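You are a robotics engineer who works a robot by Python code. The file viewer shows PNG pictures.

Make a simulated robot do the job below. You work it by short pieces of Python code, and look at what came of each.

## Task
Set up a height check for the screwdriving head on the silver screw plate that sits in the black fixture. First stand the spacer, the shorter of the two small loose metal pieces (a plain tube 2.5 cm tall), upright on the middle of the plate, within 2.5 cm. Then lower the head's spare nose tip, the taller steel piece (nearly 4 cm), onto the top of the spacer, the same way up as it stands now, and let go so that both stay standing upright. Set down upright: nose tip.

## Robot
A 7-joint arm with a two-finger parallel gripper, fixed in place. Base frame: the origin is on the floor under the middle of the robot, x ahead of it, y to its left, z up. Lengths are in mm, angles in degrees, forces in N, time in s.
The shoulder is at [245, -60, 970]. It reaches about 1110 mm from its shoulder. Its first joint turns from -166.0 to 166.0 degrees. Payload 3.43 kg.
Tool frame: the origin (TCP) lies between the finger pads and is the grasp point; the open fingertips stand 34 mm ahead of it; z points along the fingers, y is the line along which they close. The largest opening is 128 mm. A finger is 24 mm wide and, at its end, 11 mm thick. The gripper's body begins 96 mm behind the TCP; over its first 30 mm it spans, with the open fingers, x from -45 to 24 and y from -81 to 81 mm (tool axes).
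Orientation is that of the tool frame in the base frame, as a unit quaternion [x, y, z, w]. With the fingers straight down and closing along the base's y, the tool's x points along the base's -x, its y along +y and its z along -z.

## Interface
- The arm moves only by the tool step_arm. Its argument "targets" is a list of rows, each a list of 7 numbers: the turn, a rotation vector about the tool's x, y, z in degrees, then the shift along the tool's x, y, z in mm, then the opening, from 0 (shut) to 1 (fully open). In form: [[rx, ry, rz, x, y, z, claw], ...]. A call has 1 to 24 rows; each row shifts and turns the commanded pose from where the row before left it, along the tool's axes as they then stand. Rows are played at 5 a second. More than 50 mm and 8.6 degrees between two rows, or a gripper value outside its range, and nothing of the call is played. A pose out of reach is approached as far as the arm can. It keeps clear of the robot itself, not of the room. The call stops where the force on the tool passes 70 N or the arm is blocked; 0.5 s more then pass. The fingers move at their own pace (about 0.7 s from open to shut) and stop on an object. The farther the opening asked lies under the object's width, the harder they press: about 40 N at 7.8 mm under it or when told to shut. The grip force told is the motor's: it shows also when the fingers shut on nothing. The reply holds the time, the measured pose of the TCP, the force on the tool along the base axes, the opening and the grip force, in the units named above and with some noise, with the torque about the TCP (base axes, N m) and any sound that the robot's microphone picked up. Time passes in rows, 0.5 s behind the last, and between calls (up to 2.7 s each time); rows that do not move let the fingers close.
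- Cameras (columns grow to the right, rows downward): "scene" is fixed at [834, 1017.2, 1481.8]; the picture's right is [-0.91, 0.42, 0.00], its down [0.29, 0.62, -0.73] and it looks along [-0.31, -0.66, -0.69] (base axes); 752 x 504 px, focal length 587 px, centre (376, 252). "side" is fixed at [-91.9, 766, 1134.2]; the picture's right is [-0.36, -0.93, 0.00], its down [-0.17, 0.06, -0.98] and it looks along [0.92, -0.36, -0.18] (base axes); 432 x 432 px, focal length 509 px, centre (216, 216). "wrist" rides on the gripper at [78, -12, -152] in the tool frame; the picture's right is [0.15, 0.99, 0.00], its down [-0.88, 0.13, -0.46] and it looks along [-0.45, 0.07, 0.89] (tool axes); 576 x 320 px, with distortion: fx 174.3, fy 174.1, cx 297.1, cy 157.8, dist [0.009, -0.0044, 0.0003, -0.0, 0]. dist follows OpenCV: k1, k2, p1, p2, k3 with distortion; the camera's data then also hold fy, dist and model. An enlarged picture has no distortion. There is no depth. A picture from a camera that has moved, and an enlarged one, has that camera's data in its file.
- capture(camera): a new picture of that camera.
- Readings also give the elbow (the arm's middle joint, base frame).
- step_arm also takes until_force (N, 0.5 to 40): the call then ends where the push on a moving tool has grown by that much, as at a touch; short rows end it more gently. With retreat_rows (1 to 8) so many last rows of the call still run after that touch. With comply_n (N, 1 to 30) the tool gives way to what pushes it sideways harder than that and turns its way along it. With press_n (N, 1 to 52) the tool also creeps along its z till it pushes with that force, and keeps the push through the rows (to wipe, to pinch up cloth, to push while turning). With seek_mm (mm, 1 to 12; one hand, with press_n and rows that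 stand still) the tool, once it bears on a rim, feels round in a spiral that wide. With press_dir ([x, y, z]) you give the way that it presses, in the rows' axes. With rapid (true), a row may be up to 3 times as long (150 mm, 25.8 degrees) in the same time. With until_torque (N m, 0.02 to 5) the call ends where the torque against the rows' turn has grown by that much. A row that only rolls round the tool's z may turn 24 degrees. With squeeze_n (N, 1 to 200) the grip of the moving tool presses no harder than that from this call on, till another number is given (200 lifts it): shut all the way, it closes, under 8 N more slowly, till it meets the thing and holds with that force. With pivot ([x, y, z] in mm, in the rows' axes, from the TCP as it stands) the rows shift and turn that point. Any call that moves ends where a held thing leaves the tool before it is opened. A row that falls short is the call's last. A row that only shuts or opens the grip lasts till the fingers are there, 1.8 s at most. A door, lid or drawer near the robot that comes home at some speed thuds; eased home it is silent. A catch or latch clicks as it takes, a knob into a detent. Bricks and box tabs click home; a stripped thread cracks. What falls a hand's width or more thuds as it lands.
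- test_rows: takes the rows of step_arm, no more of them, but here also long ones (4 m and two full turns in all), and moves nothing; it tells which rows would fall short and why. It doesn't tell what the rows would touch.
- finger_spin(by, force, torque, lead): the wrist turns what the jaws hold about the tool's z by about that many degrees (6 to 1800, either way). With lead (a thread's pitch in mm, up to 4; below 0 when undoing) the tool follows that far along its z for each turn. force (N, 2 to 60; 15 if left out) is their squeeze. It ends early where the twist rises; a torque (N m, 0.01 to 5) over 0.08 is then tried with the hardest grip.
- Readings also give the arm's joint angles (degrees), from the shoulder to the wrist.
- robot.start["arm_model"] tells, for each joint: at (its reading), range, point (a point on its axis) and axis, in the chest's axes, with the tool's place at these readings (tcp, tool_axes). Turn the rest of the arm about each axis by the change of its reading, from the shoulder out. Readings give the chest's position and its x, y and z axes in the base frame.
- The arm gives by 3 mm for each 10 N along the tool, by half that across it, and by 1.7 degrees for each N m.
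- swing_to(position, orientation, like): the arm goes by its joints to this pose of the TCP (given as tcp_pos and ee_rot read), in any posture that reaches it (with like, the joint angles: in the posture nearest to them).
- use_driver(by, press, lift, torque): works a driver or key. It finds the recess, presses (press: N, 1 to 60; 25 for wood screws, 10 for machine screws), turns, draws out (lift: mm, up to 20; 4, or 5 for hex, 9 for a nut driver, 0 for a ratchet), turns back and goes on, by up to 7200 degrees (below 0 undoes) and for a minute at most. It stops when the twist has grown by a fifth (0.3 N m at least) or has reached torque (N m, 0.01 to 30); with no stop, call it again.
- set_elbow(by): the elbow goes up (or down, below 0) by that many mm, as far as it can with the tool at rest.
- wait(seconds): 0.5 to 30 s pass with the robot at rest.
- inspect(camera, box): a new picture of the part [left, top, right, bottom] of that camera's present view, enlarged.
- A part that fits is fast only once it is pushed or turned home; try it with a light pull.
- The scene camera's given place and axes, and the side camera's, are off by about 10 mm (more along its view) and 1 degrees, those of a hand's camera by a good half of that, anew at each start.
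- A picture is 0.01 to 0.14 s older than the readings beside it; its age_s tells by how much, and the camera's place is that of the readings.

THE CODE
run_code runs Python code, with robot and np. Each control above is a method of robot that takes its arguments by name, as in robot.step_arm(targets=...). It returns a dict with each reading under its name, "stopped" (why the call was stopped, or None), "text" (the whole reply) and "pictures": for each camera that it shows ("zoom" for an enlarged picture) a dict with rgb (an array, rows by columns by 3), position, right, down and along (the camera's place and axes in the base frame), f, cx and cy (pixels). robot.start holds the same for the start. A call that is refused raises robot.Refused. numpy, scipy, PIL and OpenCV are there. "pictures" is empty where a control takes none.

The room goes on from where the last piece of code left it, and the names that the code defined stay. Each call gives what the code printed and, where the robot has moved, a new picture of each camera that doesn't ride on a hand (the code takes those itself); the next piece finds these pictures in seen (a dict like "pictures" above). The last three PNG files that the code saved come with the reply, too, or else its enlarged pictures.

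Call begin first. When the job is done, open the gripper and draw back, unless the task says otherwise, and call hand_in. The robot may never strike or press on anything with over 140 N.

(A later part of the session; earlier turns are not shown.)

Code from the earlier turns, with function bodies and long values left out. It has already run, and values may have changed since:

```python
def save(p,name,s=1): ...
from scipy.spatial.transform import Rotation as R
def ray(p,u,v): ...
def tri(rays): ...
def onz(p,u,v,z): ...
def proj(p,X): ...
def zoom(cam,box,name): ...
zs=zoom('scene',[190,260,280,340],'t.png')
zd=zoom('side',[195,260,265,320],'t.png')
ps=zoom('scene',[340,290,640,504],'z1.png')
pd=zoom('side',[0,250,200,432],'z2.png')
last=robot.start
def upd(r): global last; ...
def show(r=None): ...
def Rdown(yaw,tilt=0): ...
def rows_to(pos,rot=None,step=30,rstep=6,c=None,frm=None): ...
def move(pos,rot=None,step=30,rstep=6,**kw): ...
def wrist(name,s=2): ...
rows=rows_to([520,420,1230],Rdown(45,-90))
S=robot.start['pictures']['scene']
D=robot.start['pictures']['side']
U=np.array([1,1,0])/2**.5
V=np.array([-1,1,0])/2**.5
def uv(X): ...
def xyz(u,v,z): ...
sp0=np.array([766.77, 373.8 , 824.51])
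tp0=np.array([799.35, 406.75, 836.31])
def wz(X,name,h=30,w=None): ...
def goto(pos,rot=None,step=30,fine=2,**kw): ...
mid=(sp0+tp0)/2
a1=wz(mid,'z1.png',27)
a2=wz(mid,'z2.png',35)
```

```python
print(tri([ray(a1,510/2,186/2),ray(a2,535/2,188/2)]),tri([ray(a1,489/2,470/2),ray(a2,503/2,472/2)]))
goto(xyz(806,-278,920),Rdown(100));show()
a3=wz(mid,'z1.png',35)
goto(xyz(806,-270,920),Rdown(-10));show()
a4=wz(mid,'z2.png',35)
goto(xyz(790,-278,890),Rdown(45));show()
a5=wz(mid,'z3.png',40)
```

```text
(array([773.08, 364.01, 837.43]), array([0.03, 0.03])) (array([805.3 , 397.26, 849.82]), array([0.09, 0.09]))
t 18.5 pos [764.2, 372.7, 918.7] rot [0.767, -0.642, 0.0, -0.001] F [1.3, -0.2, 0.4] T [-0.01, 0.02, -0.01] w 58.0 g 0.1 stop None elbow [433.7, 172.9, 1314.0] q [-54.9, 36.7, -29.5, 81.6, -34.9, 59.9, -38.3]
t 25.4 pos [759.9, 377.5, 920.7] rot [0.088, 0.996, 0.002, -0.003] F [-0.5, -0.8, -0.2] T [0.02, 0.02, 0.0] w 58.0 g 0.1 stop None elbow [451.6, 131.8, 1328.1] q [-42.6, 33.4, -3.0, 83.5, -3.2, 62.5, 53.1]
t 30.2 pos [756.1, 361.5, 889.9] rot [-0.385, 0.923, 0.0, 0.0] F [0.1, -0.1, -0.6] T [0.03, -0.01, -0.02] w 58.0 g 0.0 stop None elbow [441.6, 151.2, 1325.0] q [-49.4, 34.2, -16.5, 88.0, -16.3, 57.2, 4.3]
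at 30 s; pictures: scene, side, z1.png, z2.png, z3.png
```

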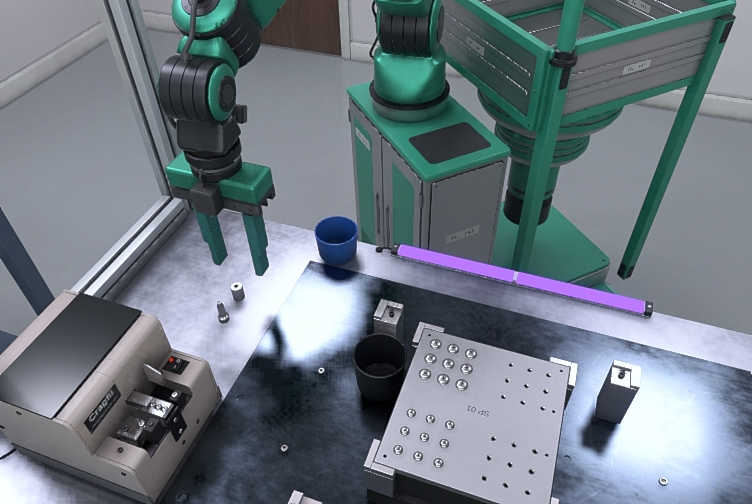

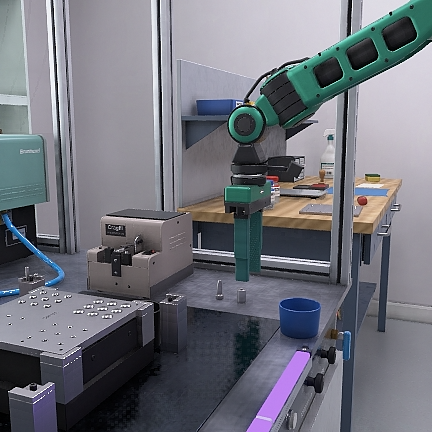

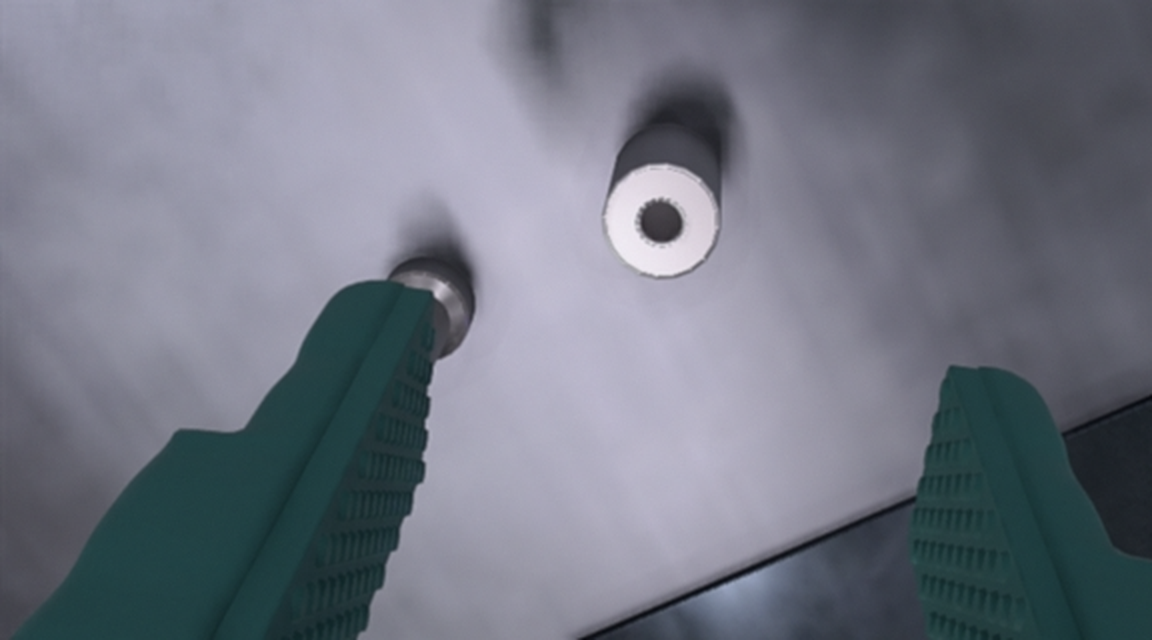

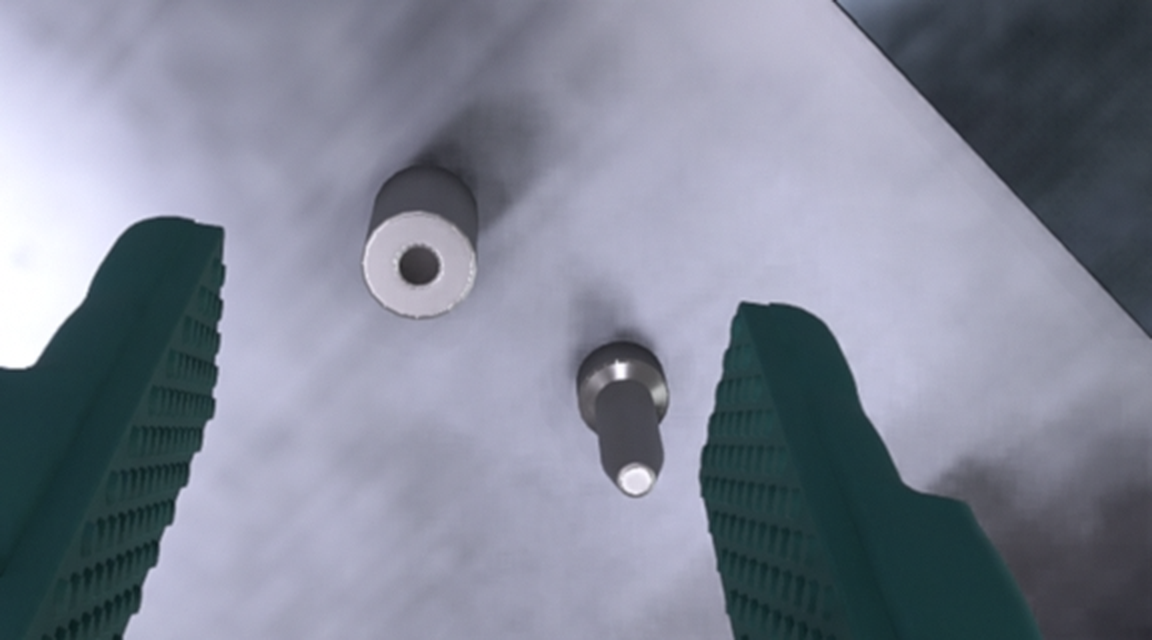

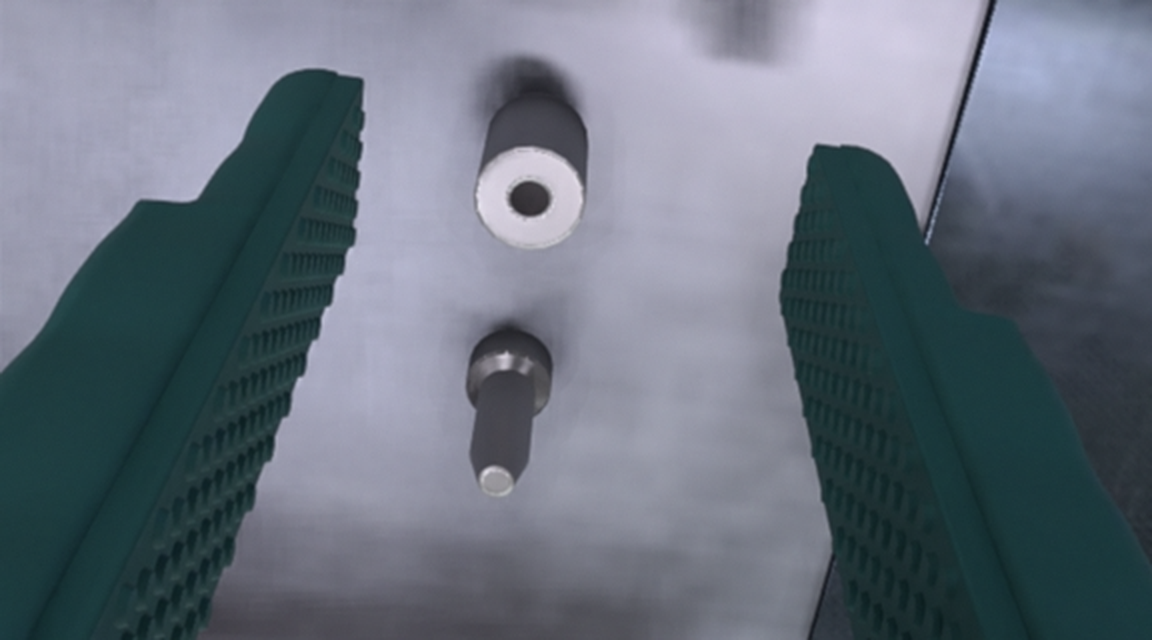

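```python
from scipy.optimize import least_squares
def corr(p,x):
    Rt=R.from_quat(p['rot']);Rc=Rt*R.from_rotvec(np.radians(x[3:6]))*Rt.inv()
    q=dict(p);q['position']=p['position']+Rt.apply(x[:3])
    for k in('right','down','along'): q[k]=Rc.apply(p[k])
    return q
OB=[(a1,0,510,186),(a2,0,535,188),(a3,0,661,221),(a4,0,419,265),(a5,0,529,198),
    (a1,1,489,470),(a2,1,503,472),(a4,1,636,480),(a5,1,496,481)]
def tool2base(p,X): return p['tcp']+R.from_quat(p['rot']).apply(X)
def res(x,fing=True):
    out=list(x[:3]/4)+list(x[3:6]/0.5)
    for p,i,u,v in OB:
        q=corr(p,x);X=x[6+3*i:9+3*i]
        o,d=ray(q,u/2,v/2);e=np.cross(X-o,d)
        out+=list(e/0.5)
    return np.array(out)
s=least_squares(res,np.r_[np.zeros(6),sp0,tp0]);xc=s.x
print(xc,res(xc)*0.5)
print(np.sqrt(np.diag(np.linalg.inv(s.jac.T@s.jac))))
for X in [(12,-29,34),(12,29,34),(-12,-29,34),(-12,29,34)]:
    print(X,2*proj(a5,tool2base(a5,X)),2*proj(corr(a5,xc),tool2base(a5,X)))
print(uv(xc[6:9]),uv(xc[9:12]))
z=zoom('side',[205,245,275,315],'z1.png');z2=zoom('scene',[190,235,295,330],'z2.png')
```

```text
[ -1.28   5.43  -0.05   0.13  -0.24   0.06 771.69 369.12 838.2  803.25
 401.93 852.06] [-0.16  0.68 -0.01  0.13 -0.24  0.06 -0.01  0.03 -0.   -0.15  0.4   0.05
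  0.33 -0.21 -0.08 -0.07 -0.12 -0.02 -0.09 -0.08 -0.06  0.16  0.01  0.08
 -0.29  0.32  0.01  0.07 -0.21  0.02  0.04 -0.12 -0.04]
[1.66 1.27 4.   0.26 0.29 0.37 0.41 0.38 4.7  0.8  0.65 4.6 ]
(12, -29, 34) [415.11  62.47] [380.99  42.58]
(12, 29, 34) [822.63 119.87] [791.29 100.57]
(-12, -29, 34) [401.35 217.53] [369.24 199.13]
(-12, 29, 34) [788.02 269.03] [758.23 251.22]
[ 806.67 -284.65  838.2 ] [ 852.19 -283.78  852.06]
at 30 s; pictures: z1.png, z2.png
```

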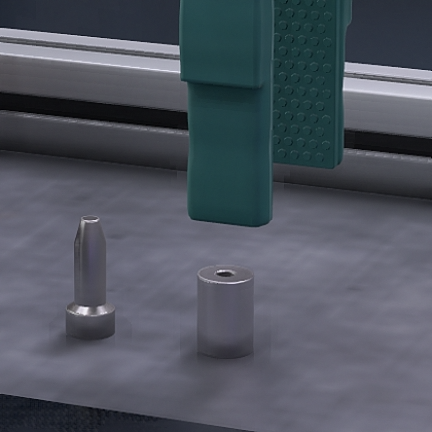

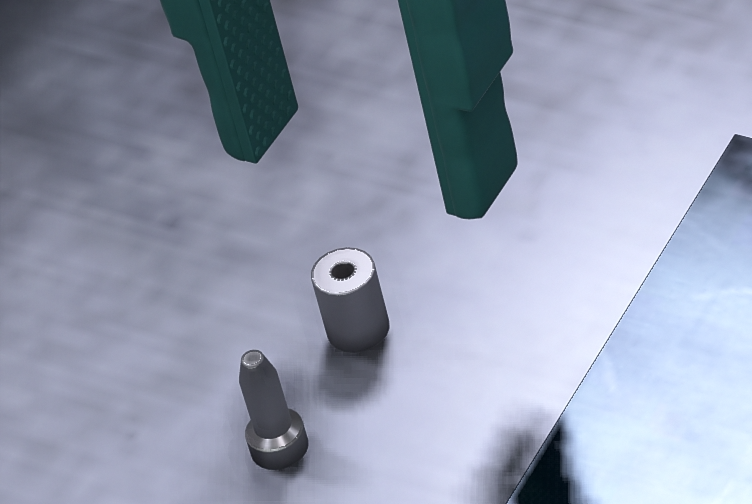

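```python
zside5,zscene5=z,z2
for p in(zside5,zscene5): p['tcp']=a5['tcp'];p['rot']=a5['rot']
def corrF(p,x):
    Rc=R.from_rotvec(np.radians(x[3:6]));q=dict(p);q['position']=p['position']+x[:3]
    for k in('right','down','along'): q[k]=Rc.apply(p[k])
    return q
def cam(p,kind,x):
    return corr(p,x[:6]) if kind=='w' else corrF(p,x[6:12] if kind=='s' else x[12:18])
PT=[(p,'w',i,u/2,v/2) for p,i,u,v in OB]+[(zs,'s',0,384,164),(zs,'s',1,276,268),(zd,'d',0,287,212),(zd,'d',1,151,157),
   (ps,'s',2,233,106),(pd,'d',2,296,158),(ps,'s',3,544,190),(pd,'d',3,132,254),(ps,'s',4,348,285),(pd,'d',4,110,182)]
FG=[(a5,'w',(1,-29),362/2,78/2),(a5,'w',(1,29),815/2,146/2),(a1,'w',(1,-64),300/2,237/2),(a1,'w',(-1,-64),305/2,485/2),
    (zscene5,'s',(-1,-29),256,163),(zscene5,'s',(1,-29),298,107),(zscene5,'s',(-1,29),447,213),
    (zside5,'d',(1,-29),342,166),(zside5,'d',(1,29),272,220)]
def res2(x):
    out=list(x[:3]/8)+list(x[3:6]/0.6)+list(x[6:9]/12)+list(x[9:12]/1)+list(x[12:15]/12)+list(x[15:18]/1)+[(x[18]-12)/1,(x[19]-34)/3]
    for p,k,i,u,v in PT:
        o,d=ray(cam(p,k,x),u,v);out+=list(np.cross(x[20+3*i:23+3*i]-o,d)/0.5)
    for p,k,(sx,y),u,v in FG:
        o,d=ray(cam(p,k,x),u,v);out+=list(np.cross(tool2base(p,[sx*x[18],y,x[19]])-o,d)/0.7)
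    return np.array(out)
x0=np.r_[np.zeros(18),12,34,sp0,tp0,572.8,621.5,889,455,734.5,891,574,737,887]
s=least_squares(res2,x0);X=s.x;sd=np.sqrt(np.diag(np.linalg.inv(s.jac.T@s.jac)))
print(X[:6],X[6:12],X[12:18],X[18:20]);print(X[20:].reshape(-1,3));print(sd);print(res2(X)[20:].reshape(-1,3))
```

```text
[-2.42  5.63 12.96  0.25 -0.11 -0.11] [  0.86 -18.86 -16.18   0.14  -0.19   0.02] [ 3.68 -4.81  5.18 -0.21 -0.04 -0.13] [11.75 31.42]
[[771.57 369.1  827.08]
 [803.33 402.15 839.45]
 [584.06 614.6  891.18]
 [470.41 726.48 892.33]
 [585.88 729.68 890.04]]
[0.97 0.76 2.91 0.17 0.21 0.27 8.19 6.53 7.57 0.48 0.56 0.41 7.02 6.58
 7.94 0.5  0.5  0.41 0.29 2.74 0.31 0.31 2.86 0.44 0.42 2.89 2.4  2.29
 3.39 3.72 3.2  4.2  3.18 2.85 3.98]
[[ 0.29  0.25  0.13]
 [-0.57  0.53 -0.01]
 [ 0.71 -0.9  -0.31]
 [-0.    0.06 -0.01]
 [-0.49  0.02 -0.15]
 [ 0.47 -0.16  0.22]
 [-0.71  0.55 -0.06]
 [-0.31 -0.35 -0.19]
 [ 0.11 -0.09  0.01]
 [-0.4   0.24 -0.2 ]
 [-0.2   0.16 -0.14]
 [ 0.09 -0.06  0.32]
 [ 0.21  0.05  0.56]
 [-0.41  0.07  0.13]
 [ 0.17  0.22  0.33]
 [ 0.35 -0.04 -0.2 ]
 [-0.16 -0.15 -0.34]
 [ 0.04 -0.   -0.02]
 [-0.01 -0.02 -0.04]
 [ 0.11 -0.38 -0.03]
 [ 1.94  0.67  0.49]
 [-0.21  0.21 -0.1 ]
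 [-0.14  0.14 -0.06]
 [ 0.3  -0.41  0.42]
 [ 0.03 -0.68  0.75]
 [ 0.55  0.55 -0.63]
 [-1.   -0.5  -2.29]
 [ 0.6   0.45  1.11]]
at 30 s; pictures: none, as the robot has not moved
```

```python
SP=X[20:23].copy();TP=X[23:26].copy()
claw=0.34
goto([SP[0],SP[1],872],Rdown(45));show()
goto([SP[0],SP[1],841],Rdown(45),step=5,until_force=6);show()
b1=wz(SP+[5,5,0],'z3.png',40)
z=zoom('side',[205,255,265,315],'z1.png');z2=zoom('scene',[195,255,290,330],'z2.png')
```

```text
t 33.6 pos [770.3, 370.2, 872.8] rot [-0.385, 0.923, -0.002, 0.002] F [-0.1, 0.1, -0.1] T [-0.03, 0.01, 0.03] w 43.9 g 0.0 stop None elbow [454.4, 162.7, 1308.8] q [-48.7, 37.1, -16.1, 85.4, -16.3, 56.7, 4.3]
t 38.2 pos [770.7, 367.5, 841.7] rot [-0.383, 0.924, 0.002, 0.002] F [-0.5, 0.6, -0.3] T [0.02, 0.0, 0.03] w 43.9 g 0.1 stop None elbow [465.4, 171.7, 1300.0] q [-49.2, 39.0, -17.5, 87.2, -18.0, 52.8, 5.0]
at 38 s; pictures: scene, side, z3.png, z1.png, z2.png
```

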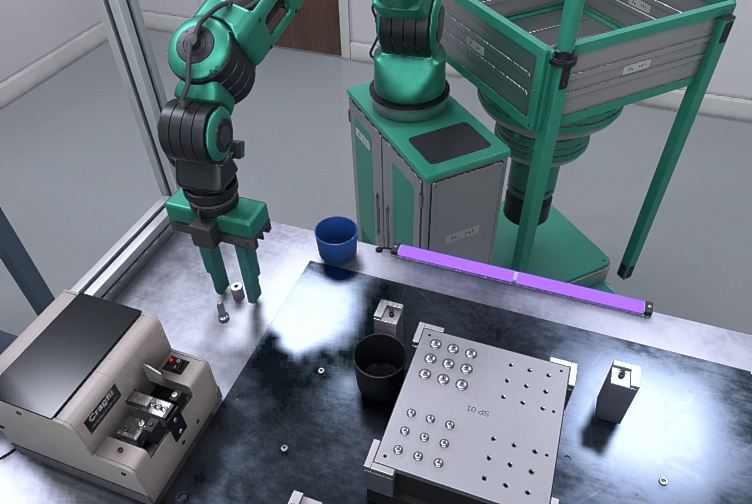

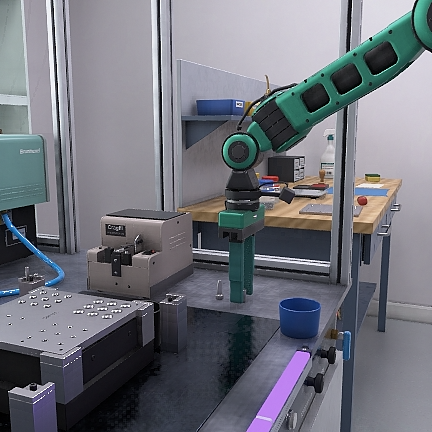

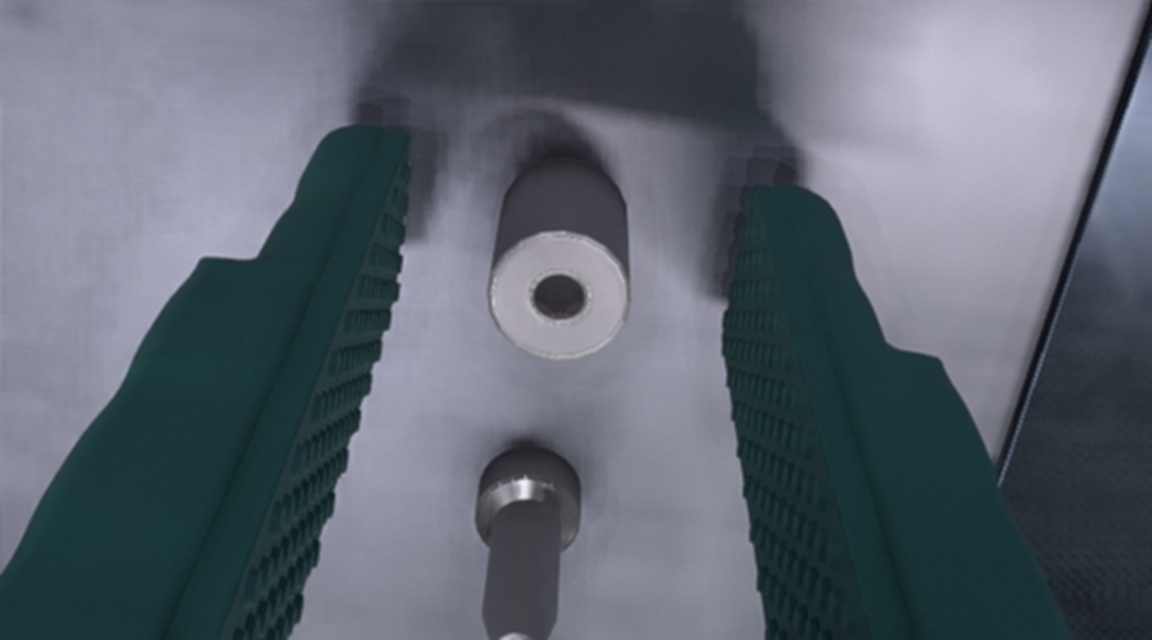

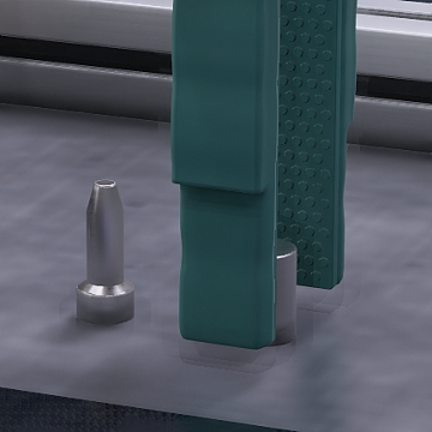

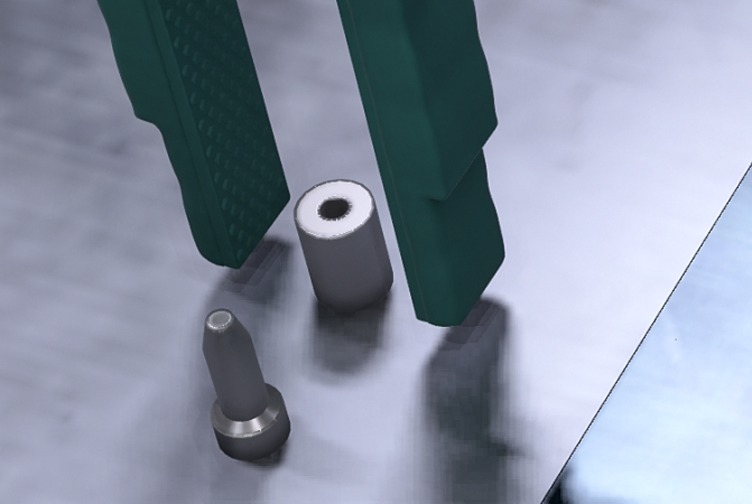

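```python
def base2tool(p,P): return R.from_quat(p['rot']).inv().apply(P-p['tcp'])
P=onz(cam(b1,'w',X),559/2,296/2,SP[2]);print(P,base2tool(b1,P))
def grip(c,n=3,**kw):
    global claw;claw=c
    return upd(robot.step_arm(targets=[[0,0,0,0,0,0,c]]*n,**kw))
grip(0.19,3);show()
grip(0.0,8,squeeze_n=7);show()
grip(0.0,4,squeeze_n=20);show()
b2=wz(SP+[5,5,0],'z3.png',40)
z2=zoom('scene',[195,255,290,330],'z2.png')
```

```text
[771.3  369.94 827.08] [-2.08  1.27 14.63]
t 39.2 pos [771.5, 369.0, 842.0] rot [-0.383, 0.924, 0.004, 0.002] F [0.2, 0.1, 0.4] T [0.0, -0.02, 0.01] w 23.7 g 0.1 stop None elbow [463.2, 170.1, 1299.7] q [-49.1, 39.0, -17.4, 87.1, -18.1, 52.9, 5.1]
t 41.9 pos [770.2, 368.7, 842.5] rot [-0.383, 0.924, 0.004, 0.0] F [0.4, 0.2, -0.5] T [0.01, 0.04, 0.02] w 17.1 g 8.6 stop None elbow [461.2, 170.4, 1297.6] q [-48.9, 39.0, -17.3, 87.0, -18.2, 53.1, 5.2]
t 42.7 pos [770.3, 369.2, 842.5] rot [-0.383, 0.924, 0.001, 0.003] F [-0.2, 0.8, 0.6] T [0.01, -0.01, 0.0] w 16.3 g 18.3 stop None elbow [461.5, 174.6, 1297.0] q [-49.3, 39.0, -17.6, 87.1, -17.8, 52.9, 5.1]
at 43 s; pictures: scene, side, z3.png, z2.png
```

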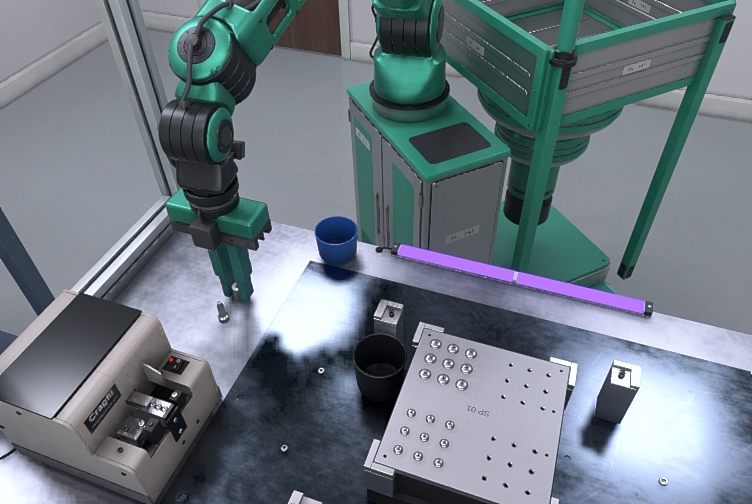

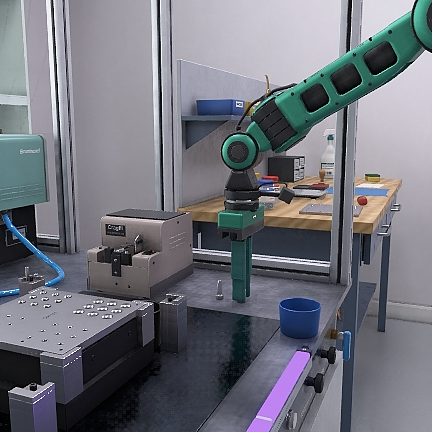

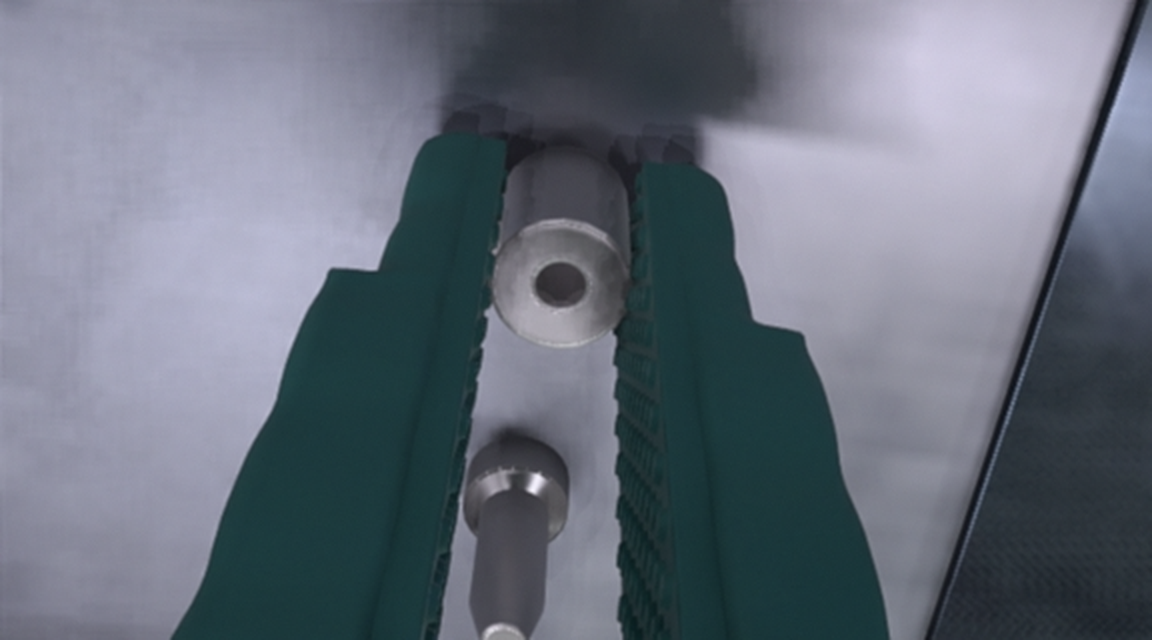

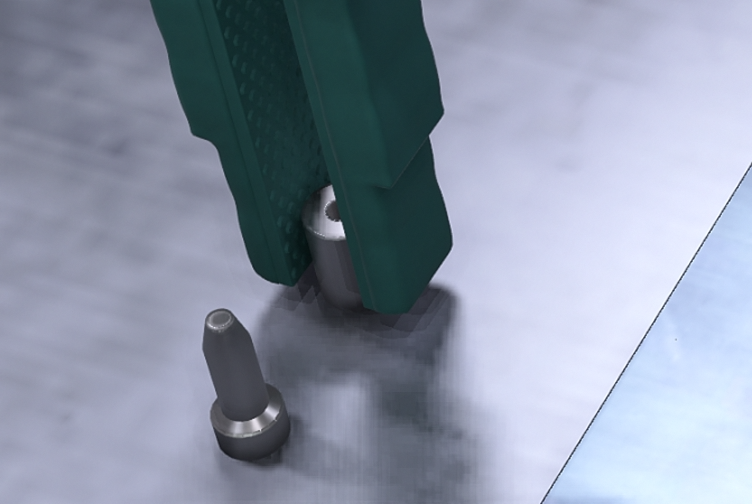

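```python
grasp_z=last['tcp_pos'][2]
p=np.array(last['tcp_pos'])
move(p+[0,0,30],Rdown(45),step=6);move(p+[0,0,165],Rdown(45),step=20);show()
b3=wz(tool2base({'tcp':np.array(last['tcp_pos']),'rot':last['ee_rot']},[0,0,15]),'z3.png',40)
rows=rows_to(xyz(870,102,1005),Rdown(45),step=25);print(robot.test_rows(targets=rows)['text'])
move(xyz(870,102,1005),Rdown(45),step=25);upd(robot.wait(seconds=0.5));show()
c1=wz(np.array([586,730,890]),'z1.png',85)
w=wrist('w.png')
```

```text
t 46.0 pos [770.1, 366.9, 1006.6] rot [-0.382, 0.924, -0.001, -0.002] F [0.2, -0.3, -0.5] T [-0.01, 0.01, -0.04] w 16.3 g 18.5 stop None elbow [440.6, 127.4, 1339.4] q [-45.3, 30.9, -12.3, 75.5, -19.9, 72.7, 9.0]
every row is in reach
t 50.6 pos [542.0, 688.4, 1004.4] rot [-0.382, 0.924, 0.0, 0.003] F [0.1, 0.6, 0.3] T [-0.01, 0.05, -0.01] w 16.6 g 18.5 stop None elbow [381.4, 314.1, 1197.9] q [-69.6, 55.1, -1.1, 31.4, -2.7, 92.9, 26.8]
at 51 s; pictures: scene, side, z3.png, z1.png, w.png
```

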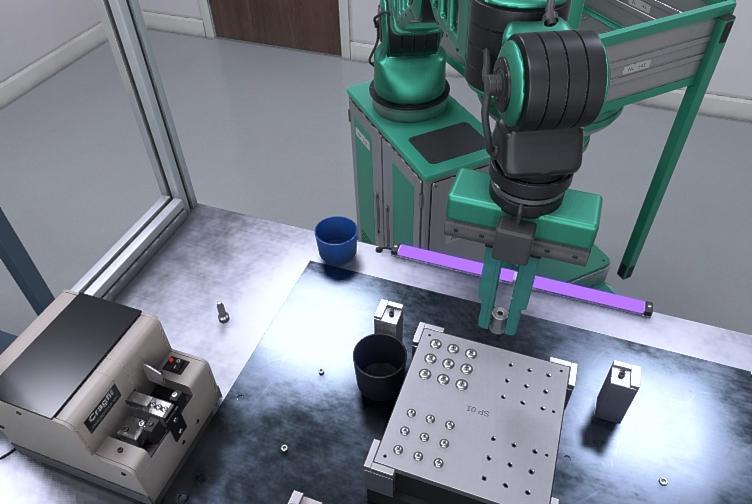

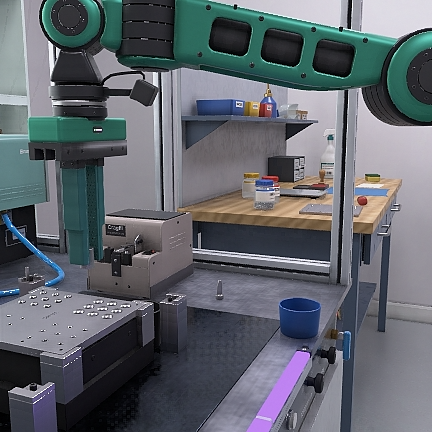

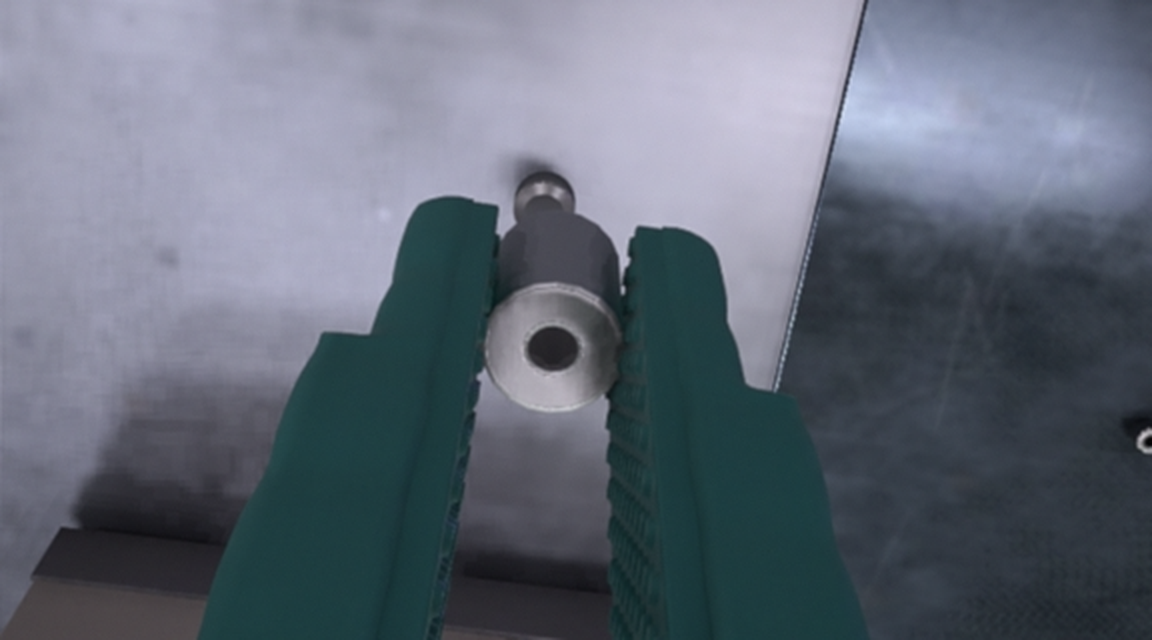

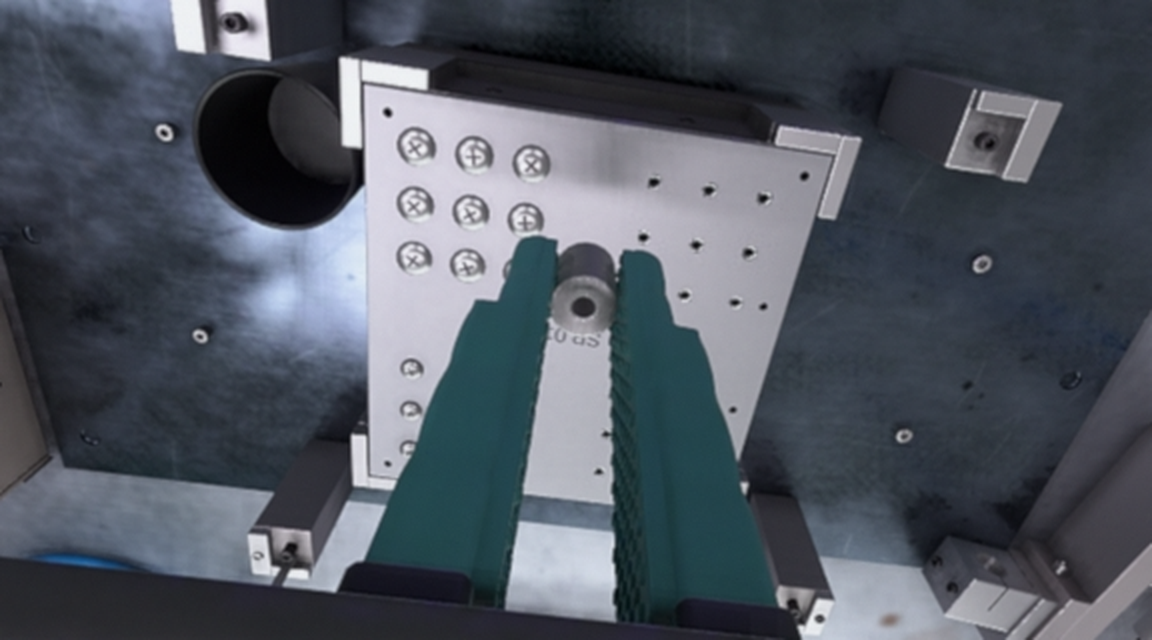

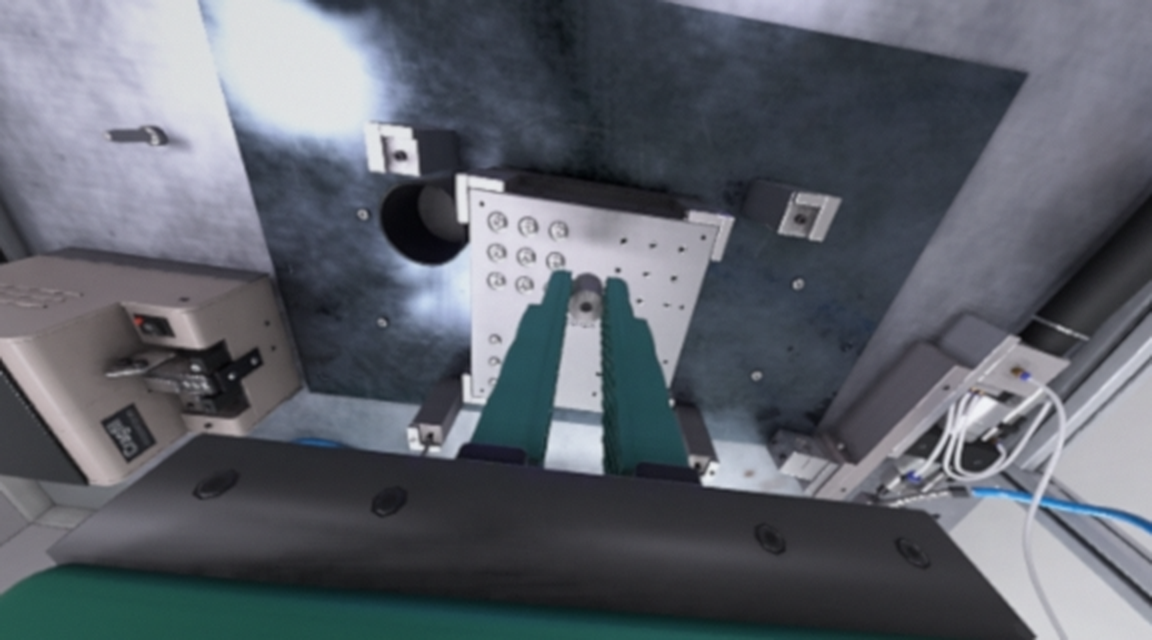

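```python
PT+=[(c1,'w',2,387.5/2,112/2),(c1,'w',3,804.5/2,176/2),(c1,'w',5,388/2,464/2),(ps,'s',5,128,391)]
s=least_squares(res2,np.r_[X,700,735,890]);X=s.x
print(X[:6],X[6:12],X[12:18],X[18:20]);Pn=X[20:].reshape(-1,3);print(Pn);print(res2(X)[20:].reshape(-1,3)[19:23])
PC=(Pn[3]+Pn[5])/2;print('centre',PC,uv(PC))
for zz in(1005,990,975,960,930):
    print(zz,robot.test_rows(targets=rows_to([PC[0],PC[1],zz],Rdown(45),step=10))['text'])
```

```text
[-2.19  5.46 12.79  0.23 -0.11 -0.16] [ -0.91 -10.93 -14.31  -0.12  -0.47  -0.04] [-0.14  4.52  7.35 -0.45  0.09 -0.45] [11.79 31.68]
[[771.63 369.09 826.52]
 [803.54 402.31 838.83]
 [583.24 618.21 890.75]
 [469.92 731.26 891.67]
 [585.44 733.93 889.3 ]
 [702.55 737.94 890.35]]
[[ 0.3   0.25  0.09]
 [-0.   -0.17 -0.07]
 [ 0.03  0.04  0.04]
 [-0.05 -0.04  0.03]]
centre [586.23 734.6  891.01] [933.97 104.91 891.01]
1005 would fall short: row 2, 3, 4, 5, 6, 7 (row 2: the arm is stretched; short by 4.0 mm and 0.0 degrees; no clear posture reaches the last pose from here; it does with the tool turned by [30.0, 0.0, 0.0] degrees about the base axes)
990 would fall short: row 3, 4, 5, 6, 7 (row 3: the arm is stretched; short by 9.0 mm and 0.0 degrees; no clear posture reaches the last pose from here; it does with the tool turned by [30.0, 0.0, 0.0] degrees about the base axes)
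975 would fall short: row 3, 4, 5, 6, 7, 8 (row 3: the arm is stretched; short by 8.0 mm and 0.0 degrees; no clear posture reaches the last pose from here; it does with the tool turned by [30.0, 0.0, 0.0] degrees about the base axes)
960 would fall short: row 3, 4, 5, 6, 7, 8 (row 3: the arm is stretched; short by 7.0 mm and 0.0 degrees; no clear posture reaches the last pose from here; it does with the tool turned by [30.0, 0.0, 0.0] degrees about the base axes)
930 would fall short: row 5, 6, 7, 8, 9, 10 (row 5: the arm is stretched; short by 8.0 mm and 0.0 degrees; no clear posture reaches the last pose from here; it does with the tool turned by [30.0, 0.0, 0.0] degrees about the base axes)
at 51 s; pictures: scene, side
```

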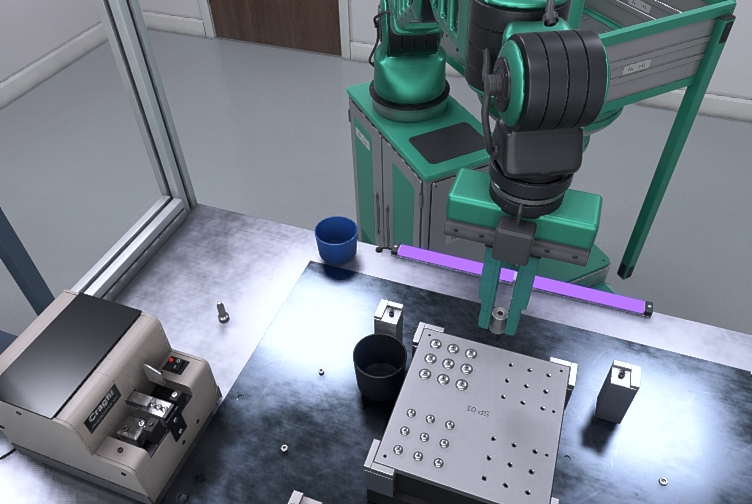

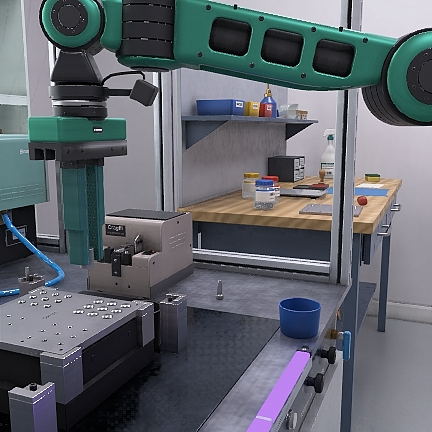

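```python
def fk_elbow_margin(pos,rot):
    wr=np.array(pos)-rot.apply([0,0,251]);return np.linalg.norm(wr-np.array([245,-60,970]))
print('now',fk_elbow_margin(last['tcp_pos'],Rdown(45)))
for yaw in(45,55,65):
  for t in(-20,-25,-30):
    out=[]
    for zz in(1020,930):
        pos=np.array([PC[0],PC[1],zz])-Rdown(yaw,t).apply([0,0,25])*[1,1,0]
        rows=rows_to(xyz(860,102,1005),Rdown(yaw,t));rows+=rows_to(pos,Rdown(yaw,t),frm=(xyz(860,102,1005),Rdown(yaw,t)))
        out.append((round(fk_elbow_margin(pos,Rdown(yaw,t))),robot.test_rows(targets=rows)['text'][:40]))
    print(yaw,t,out)
```

```text
now 854.2626762302096
45 -20 [(829, 'every row is in reach'), (802, 'every row is in reach')]
45 -25 [(807, 'every row is in reach'), (781, 'every row is in reach')]
45 -30 [(785, 'every row is in reach'), (759, 'every row is in reach')]
55 -20 [(824, 'every row is in reach'), (797, 'every row is in reach')]
55 -25 [(801, 'every row is in reach'), (774, 'every row is in reach')]
55 -30 [(778, 'every row is in reach'), (751, 'every row is in reach')]
65 -20 [(822, 'every row is in reach'), (795, 'every row is in reach')]
65 -25 [(798, 'every row is in reach'), (771, 'every row is in reach')]
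65 -30 [(774, 'every row is in reach'), (748, 'every row is in reach')]
at 51 s; pictures: scene, side
```

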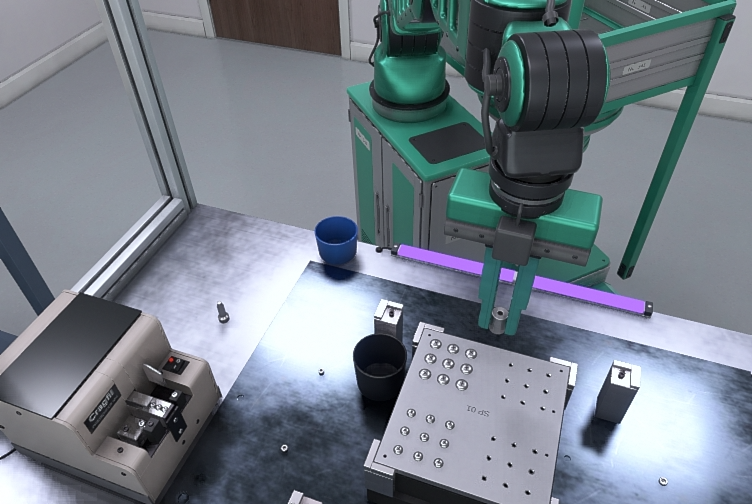

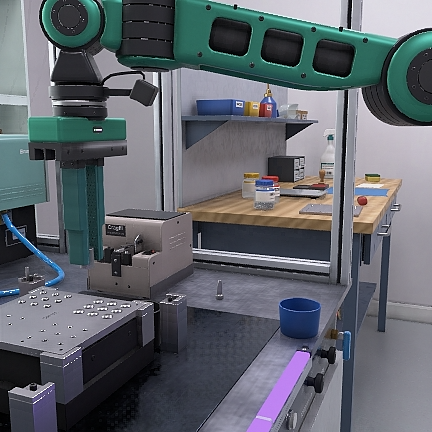

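```python
move(xyz(800,-280,1000),Rdown(45),step=25);show()
goto(xyz(800,-280,850),Rdown(45),step=20,fine=1);show()
def down_rows(d,step):
    n=int(np.ceil(d/step));dv=R.from_quat(last['ee_rot']).inv().apply([0,0,-d/n])
    return [[0,0,0,float(dv[0]),float(dv[1]),float(dv[2]),claw]]*n
r=upd(robot.step_arm(targets=down_rows(10,0.6),until_force=2.5));show();print(r['text'])
r=upd(robot.wait(seconds=1));show()
z2=zoom('scene',[195,255,290,330],'z2.png');z=zoom('side',[210,255,270,315],'z1.png')
```

```text
t 54.3 pos [765.1, 365.5, 999.1] rot [-0.383, 0.924, 0.0, 0.004] F [0.4, 0.5, 0.3] T [-0.01, 0.01, 0.0] w 16.6 g 18.6 stop None elbow [431.3, 125.1, 1346.2] q [-46.6, 30.2, -13.7, 77.9, -19.5, 70.5, 8.4]
t 58.6 pos [762.1, 367.1, 851.2] rot [-0.382, 0.924, 0.001, -0.001] F [-0.1, -0.2, -0.5] T [-0.02, 0.0, 0.02] w 16.6 g 18.2 stop None elbow [453.6, 167.4, 1306.0] q [-50.0, 37.9, -18.1, 87.8, -18.2, 53.6, 5.6]
t 62.6 pos [761.2, 366.6, 840.7] rot [-0.382, 0.924, 0.001, -0.001] F [-0.6, -1.1, -0.2] T [0.01, -0.03, 0.04] w 16.6 g 18.1 stop stopped in row 17: the force on the tool changed by as much as was asked; the commanded pose now lies on the row's line, as far along as the tool got elbow [457.5, 170.3, 1305.0] q [-50.0, 38.3, -18.1, 88.5, -18.0, 52.6, 5.3]
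time: 62.6
tcp_pos: [761.2, 366.6, 840.7]
ee_rot: [-0.382, 0.924, 0.001, -0.001]
contact_force: [-0.6, -1.1, -0.2]
ft_torque: [0.01, -0.03, 0.04]
width: 16.6
gripper_force: 18.1
joint angles: [-50.0, 38.3, -18.1, 88.5, -18.0, 52.6, 5.3]
elbow: [457.5, 170.3, 1305.0]
joints allow a turn about the tool's z of: [220.0, -210.0]
chest position: [258.3, -1.4, 965.7]
chest axes: [[0.9999, 0.0, -0.0138], [0.0, 1.0, 0.0], [0.0138, 0.0, 0.9999]]
stopped in row 17: the force on the tool changed by as much as was asked; the commanded pose now lies on the row's line, as far along as the tool got
t 63.6 pos [761.3, 366.6, 840.7] rot [-0.382, 0.924, 0.001, -0.001] F [-0.3, 0.3, 0.2] T [0.0, 0.01, -0.02] w 16.6 g 18.2 stop None elbow [457.5, 170.3, 1305.0] q [-50.0, 38.3, -18.1, 88.5, -18.0, 52.6, 5.3]
at 64 s; pictures: scene, side, z2.png, z1.png
```

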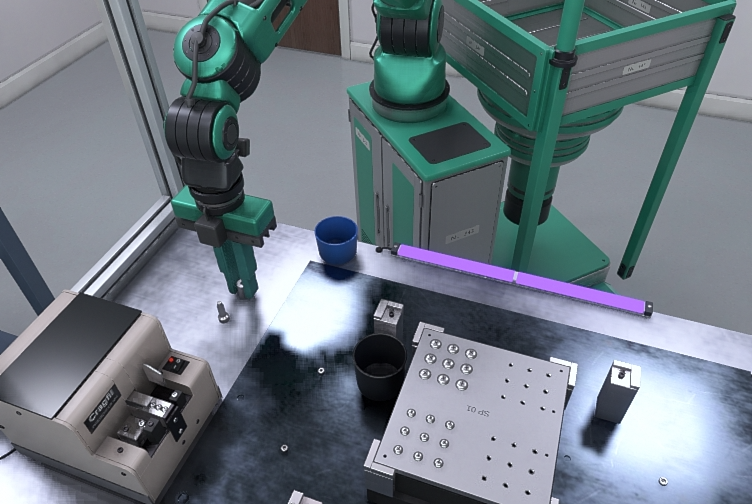

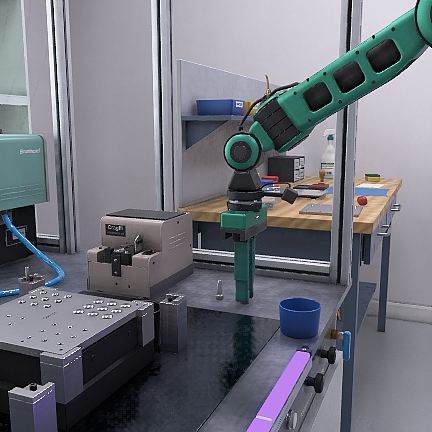

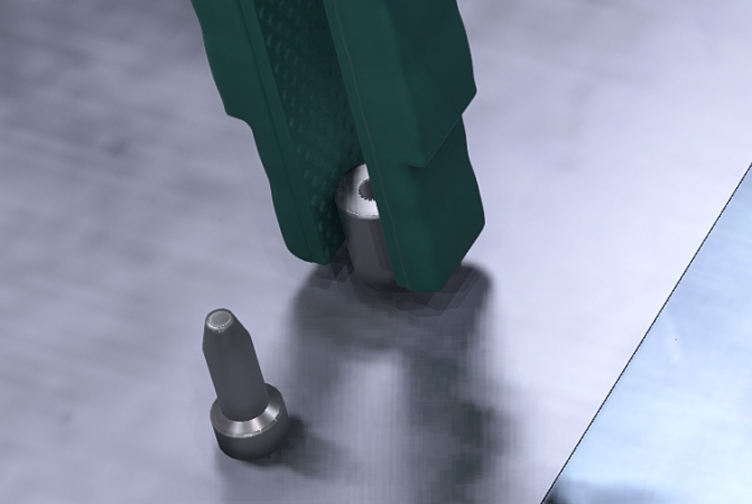

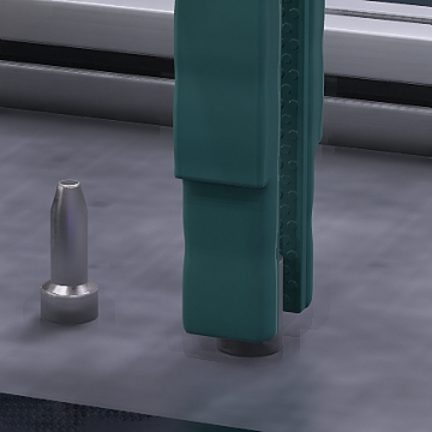

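```python
def ramp(c0,c1,n,hold=2):
    global claw;claw=c1
    rows=[[0,0,0,0,0,0,float(c)] for c in np.linspace(c0,c1,n)]+[[0,0,0,0,0,0,c1]]*hold
    return upd(robot.step_arm(targets=rows))
ramp(0.165,0.33,5);show()
p=np.array(last['tcp_pos'])
d1=wz(p+[0,0,-15],None,40)
move(p+[0,0,45],Rdown(45),step=8)
RT=Rdown(45,-22)
goto(p+[0,0,45]-U*12,RT,fine=1);show()
d2=wz(p+[10,10,-15],'z3.png',40)
z2=zoom('scene',[195,245,300,330],'z2.png');z=zoom('side',[205,245,275,315],'z1.png')
```

```text
t 65.8 pos [761.4, 365.9, 842.0] rot [-0.382, 0.924, 0.0, -0.001] F [0.6, -0.8, -0.4] T [0.01, -0.03, 0.02] w 42.4 g 0.0 stop None elbow [454.5, 171.1, 1304.2] q [-50.1, 38.4, -18.1, 88.4, -17.9, 52.7, 5.4]
t 70.1 pos [755.8, 358.6, 888.1] rot [-0.377, 0.906, 0.073, 0.178] F [0.0, 0.4, -0.4] T [0.02, 0.01, 0.0] w 42.4 g 0.0 stop None elbow [392.5, 119.4, 1364.7] q [-53.9, 25.5, -21.0, 107.5, -12.9, 25.0, -0.9]
at 70 s; pictures: scene, side, z3.png, z2.png, z1.png
```

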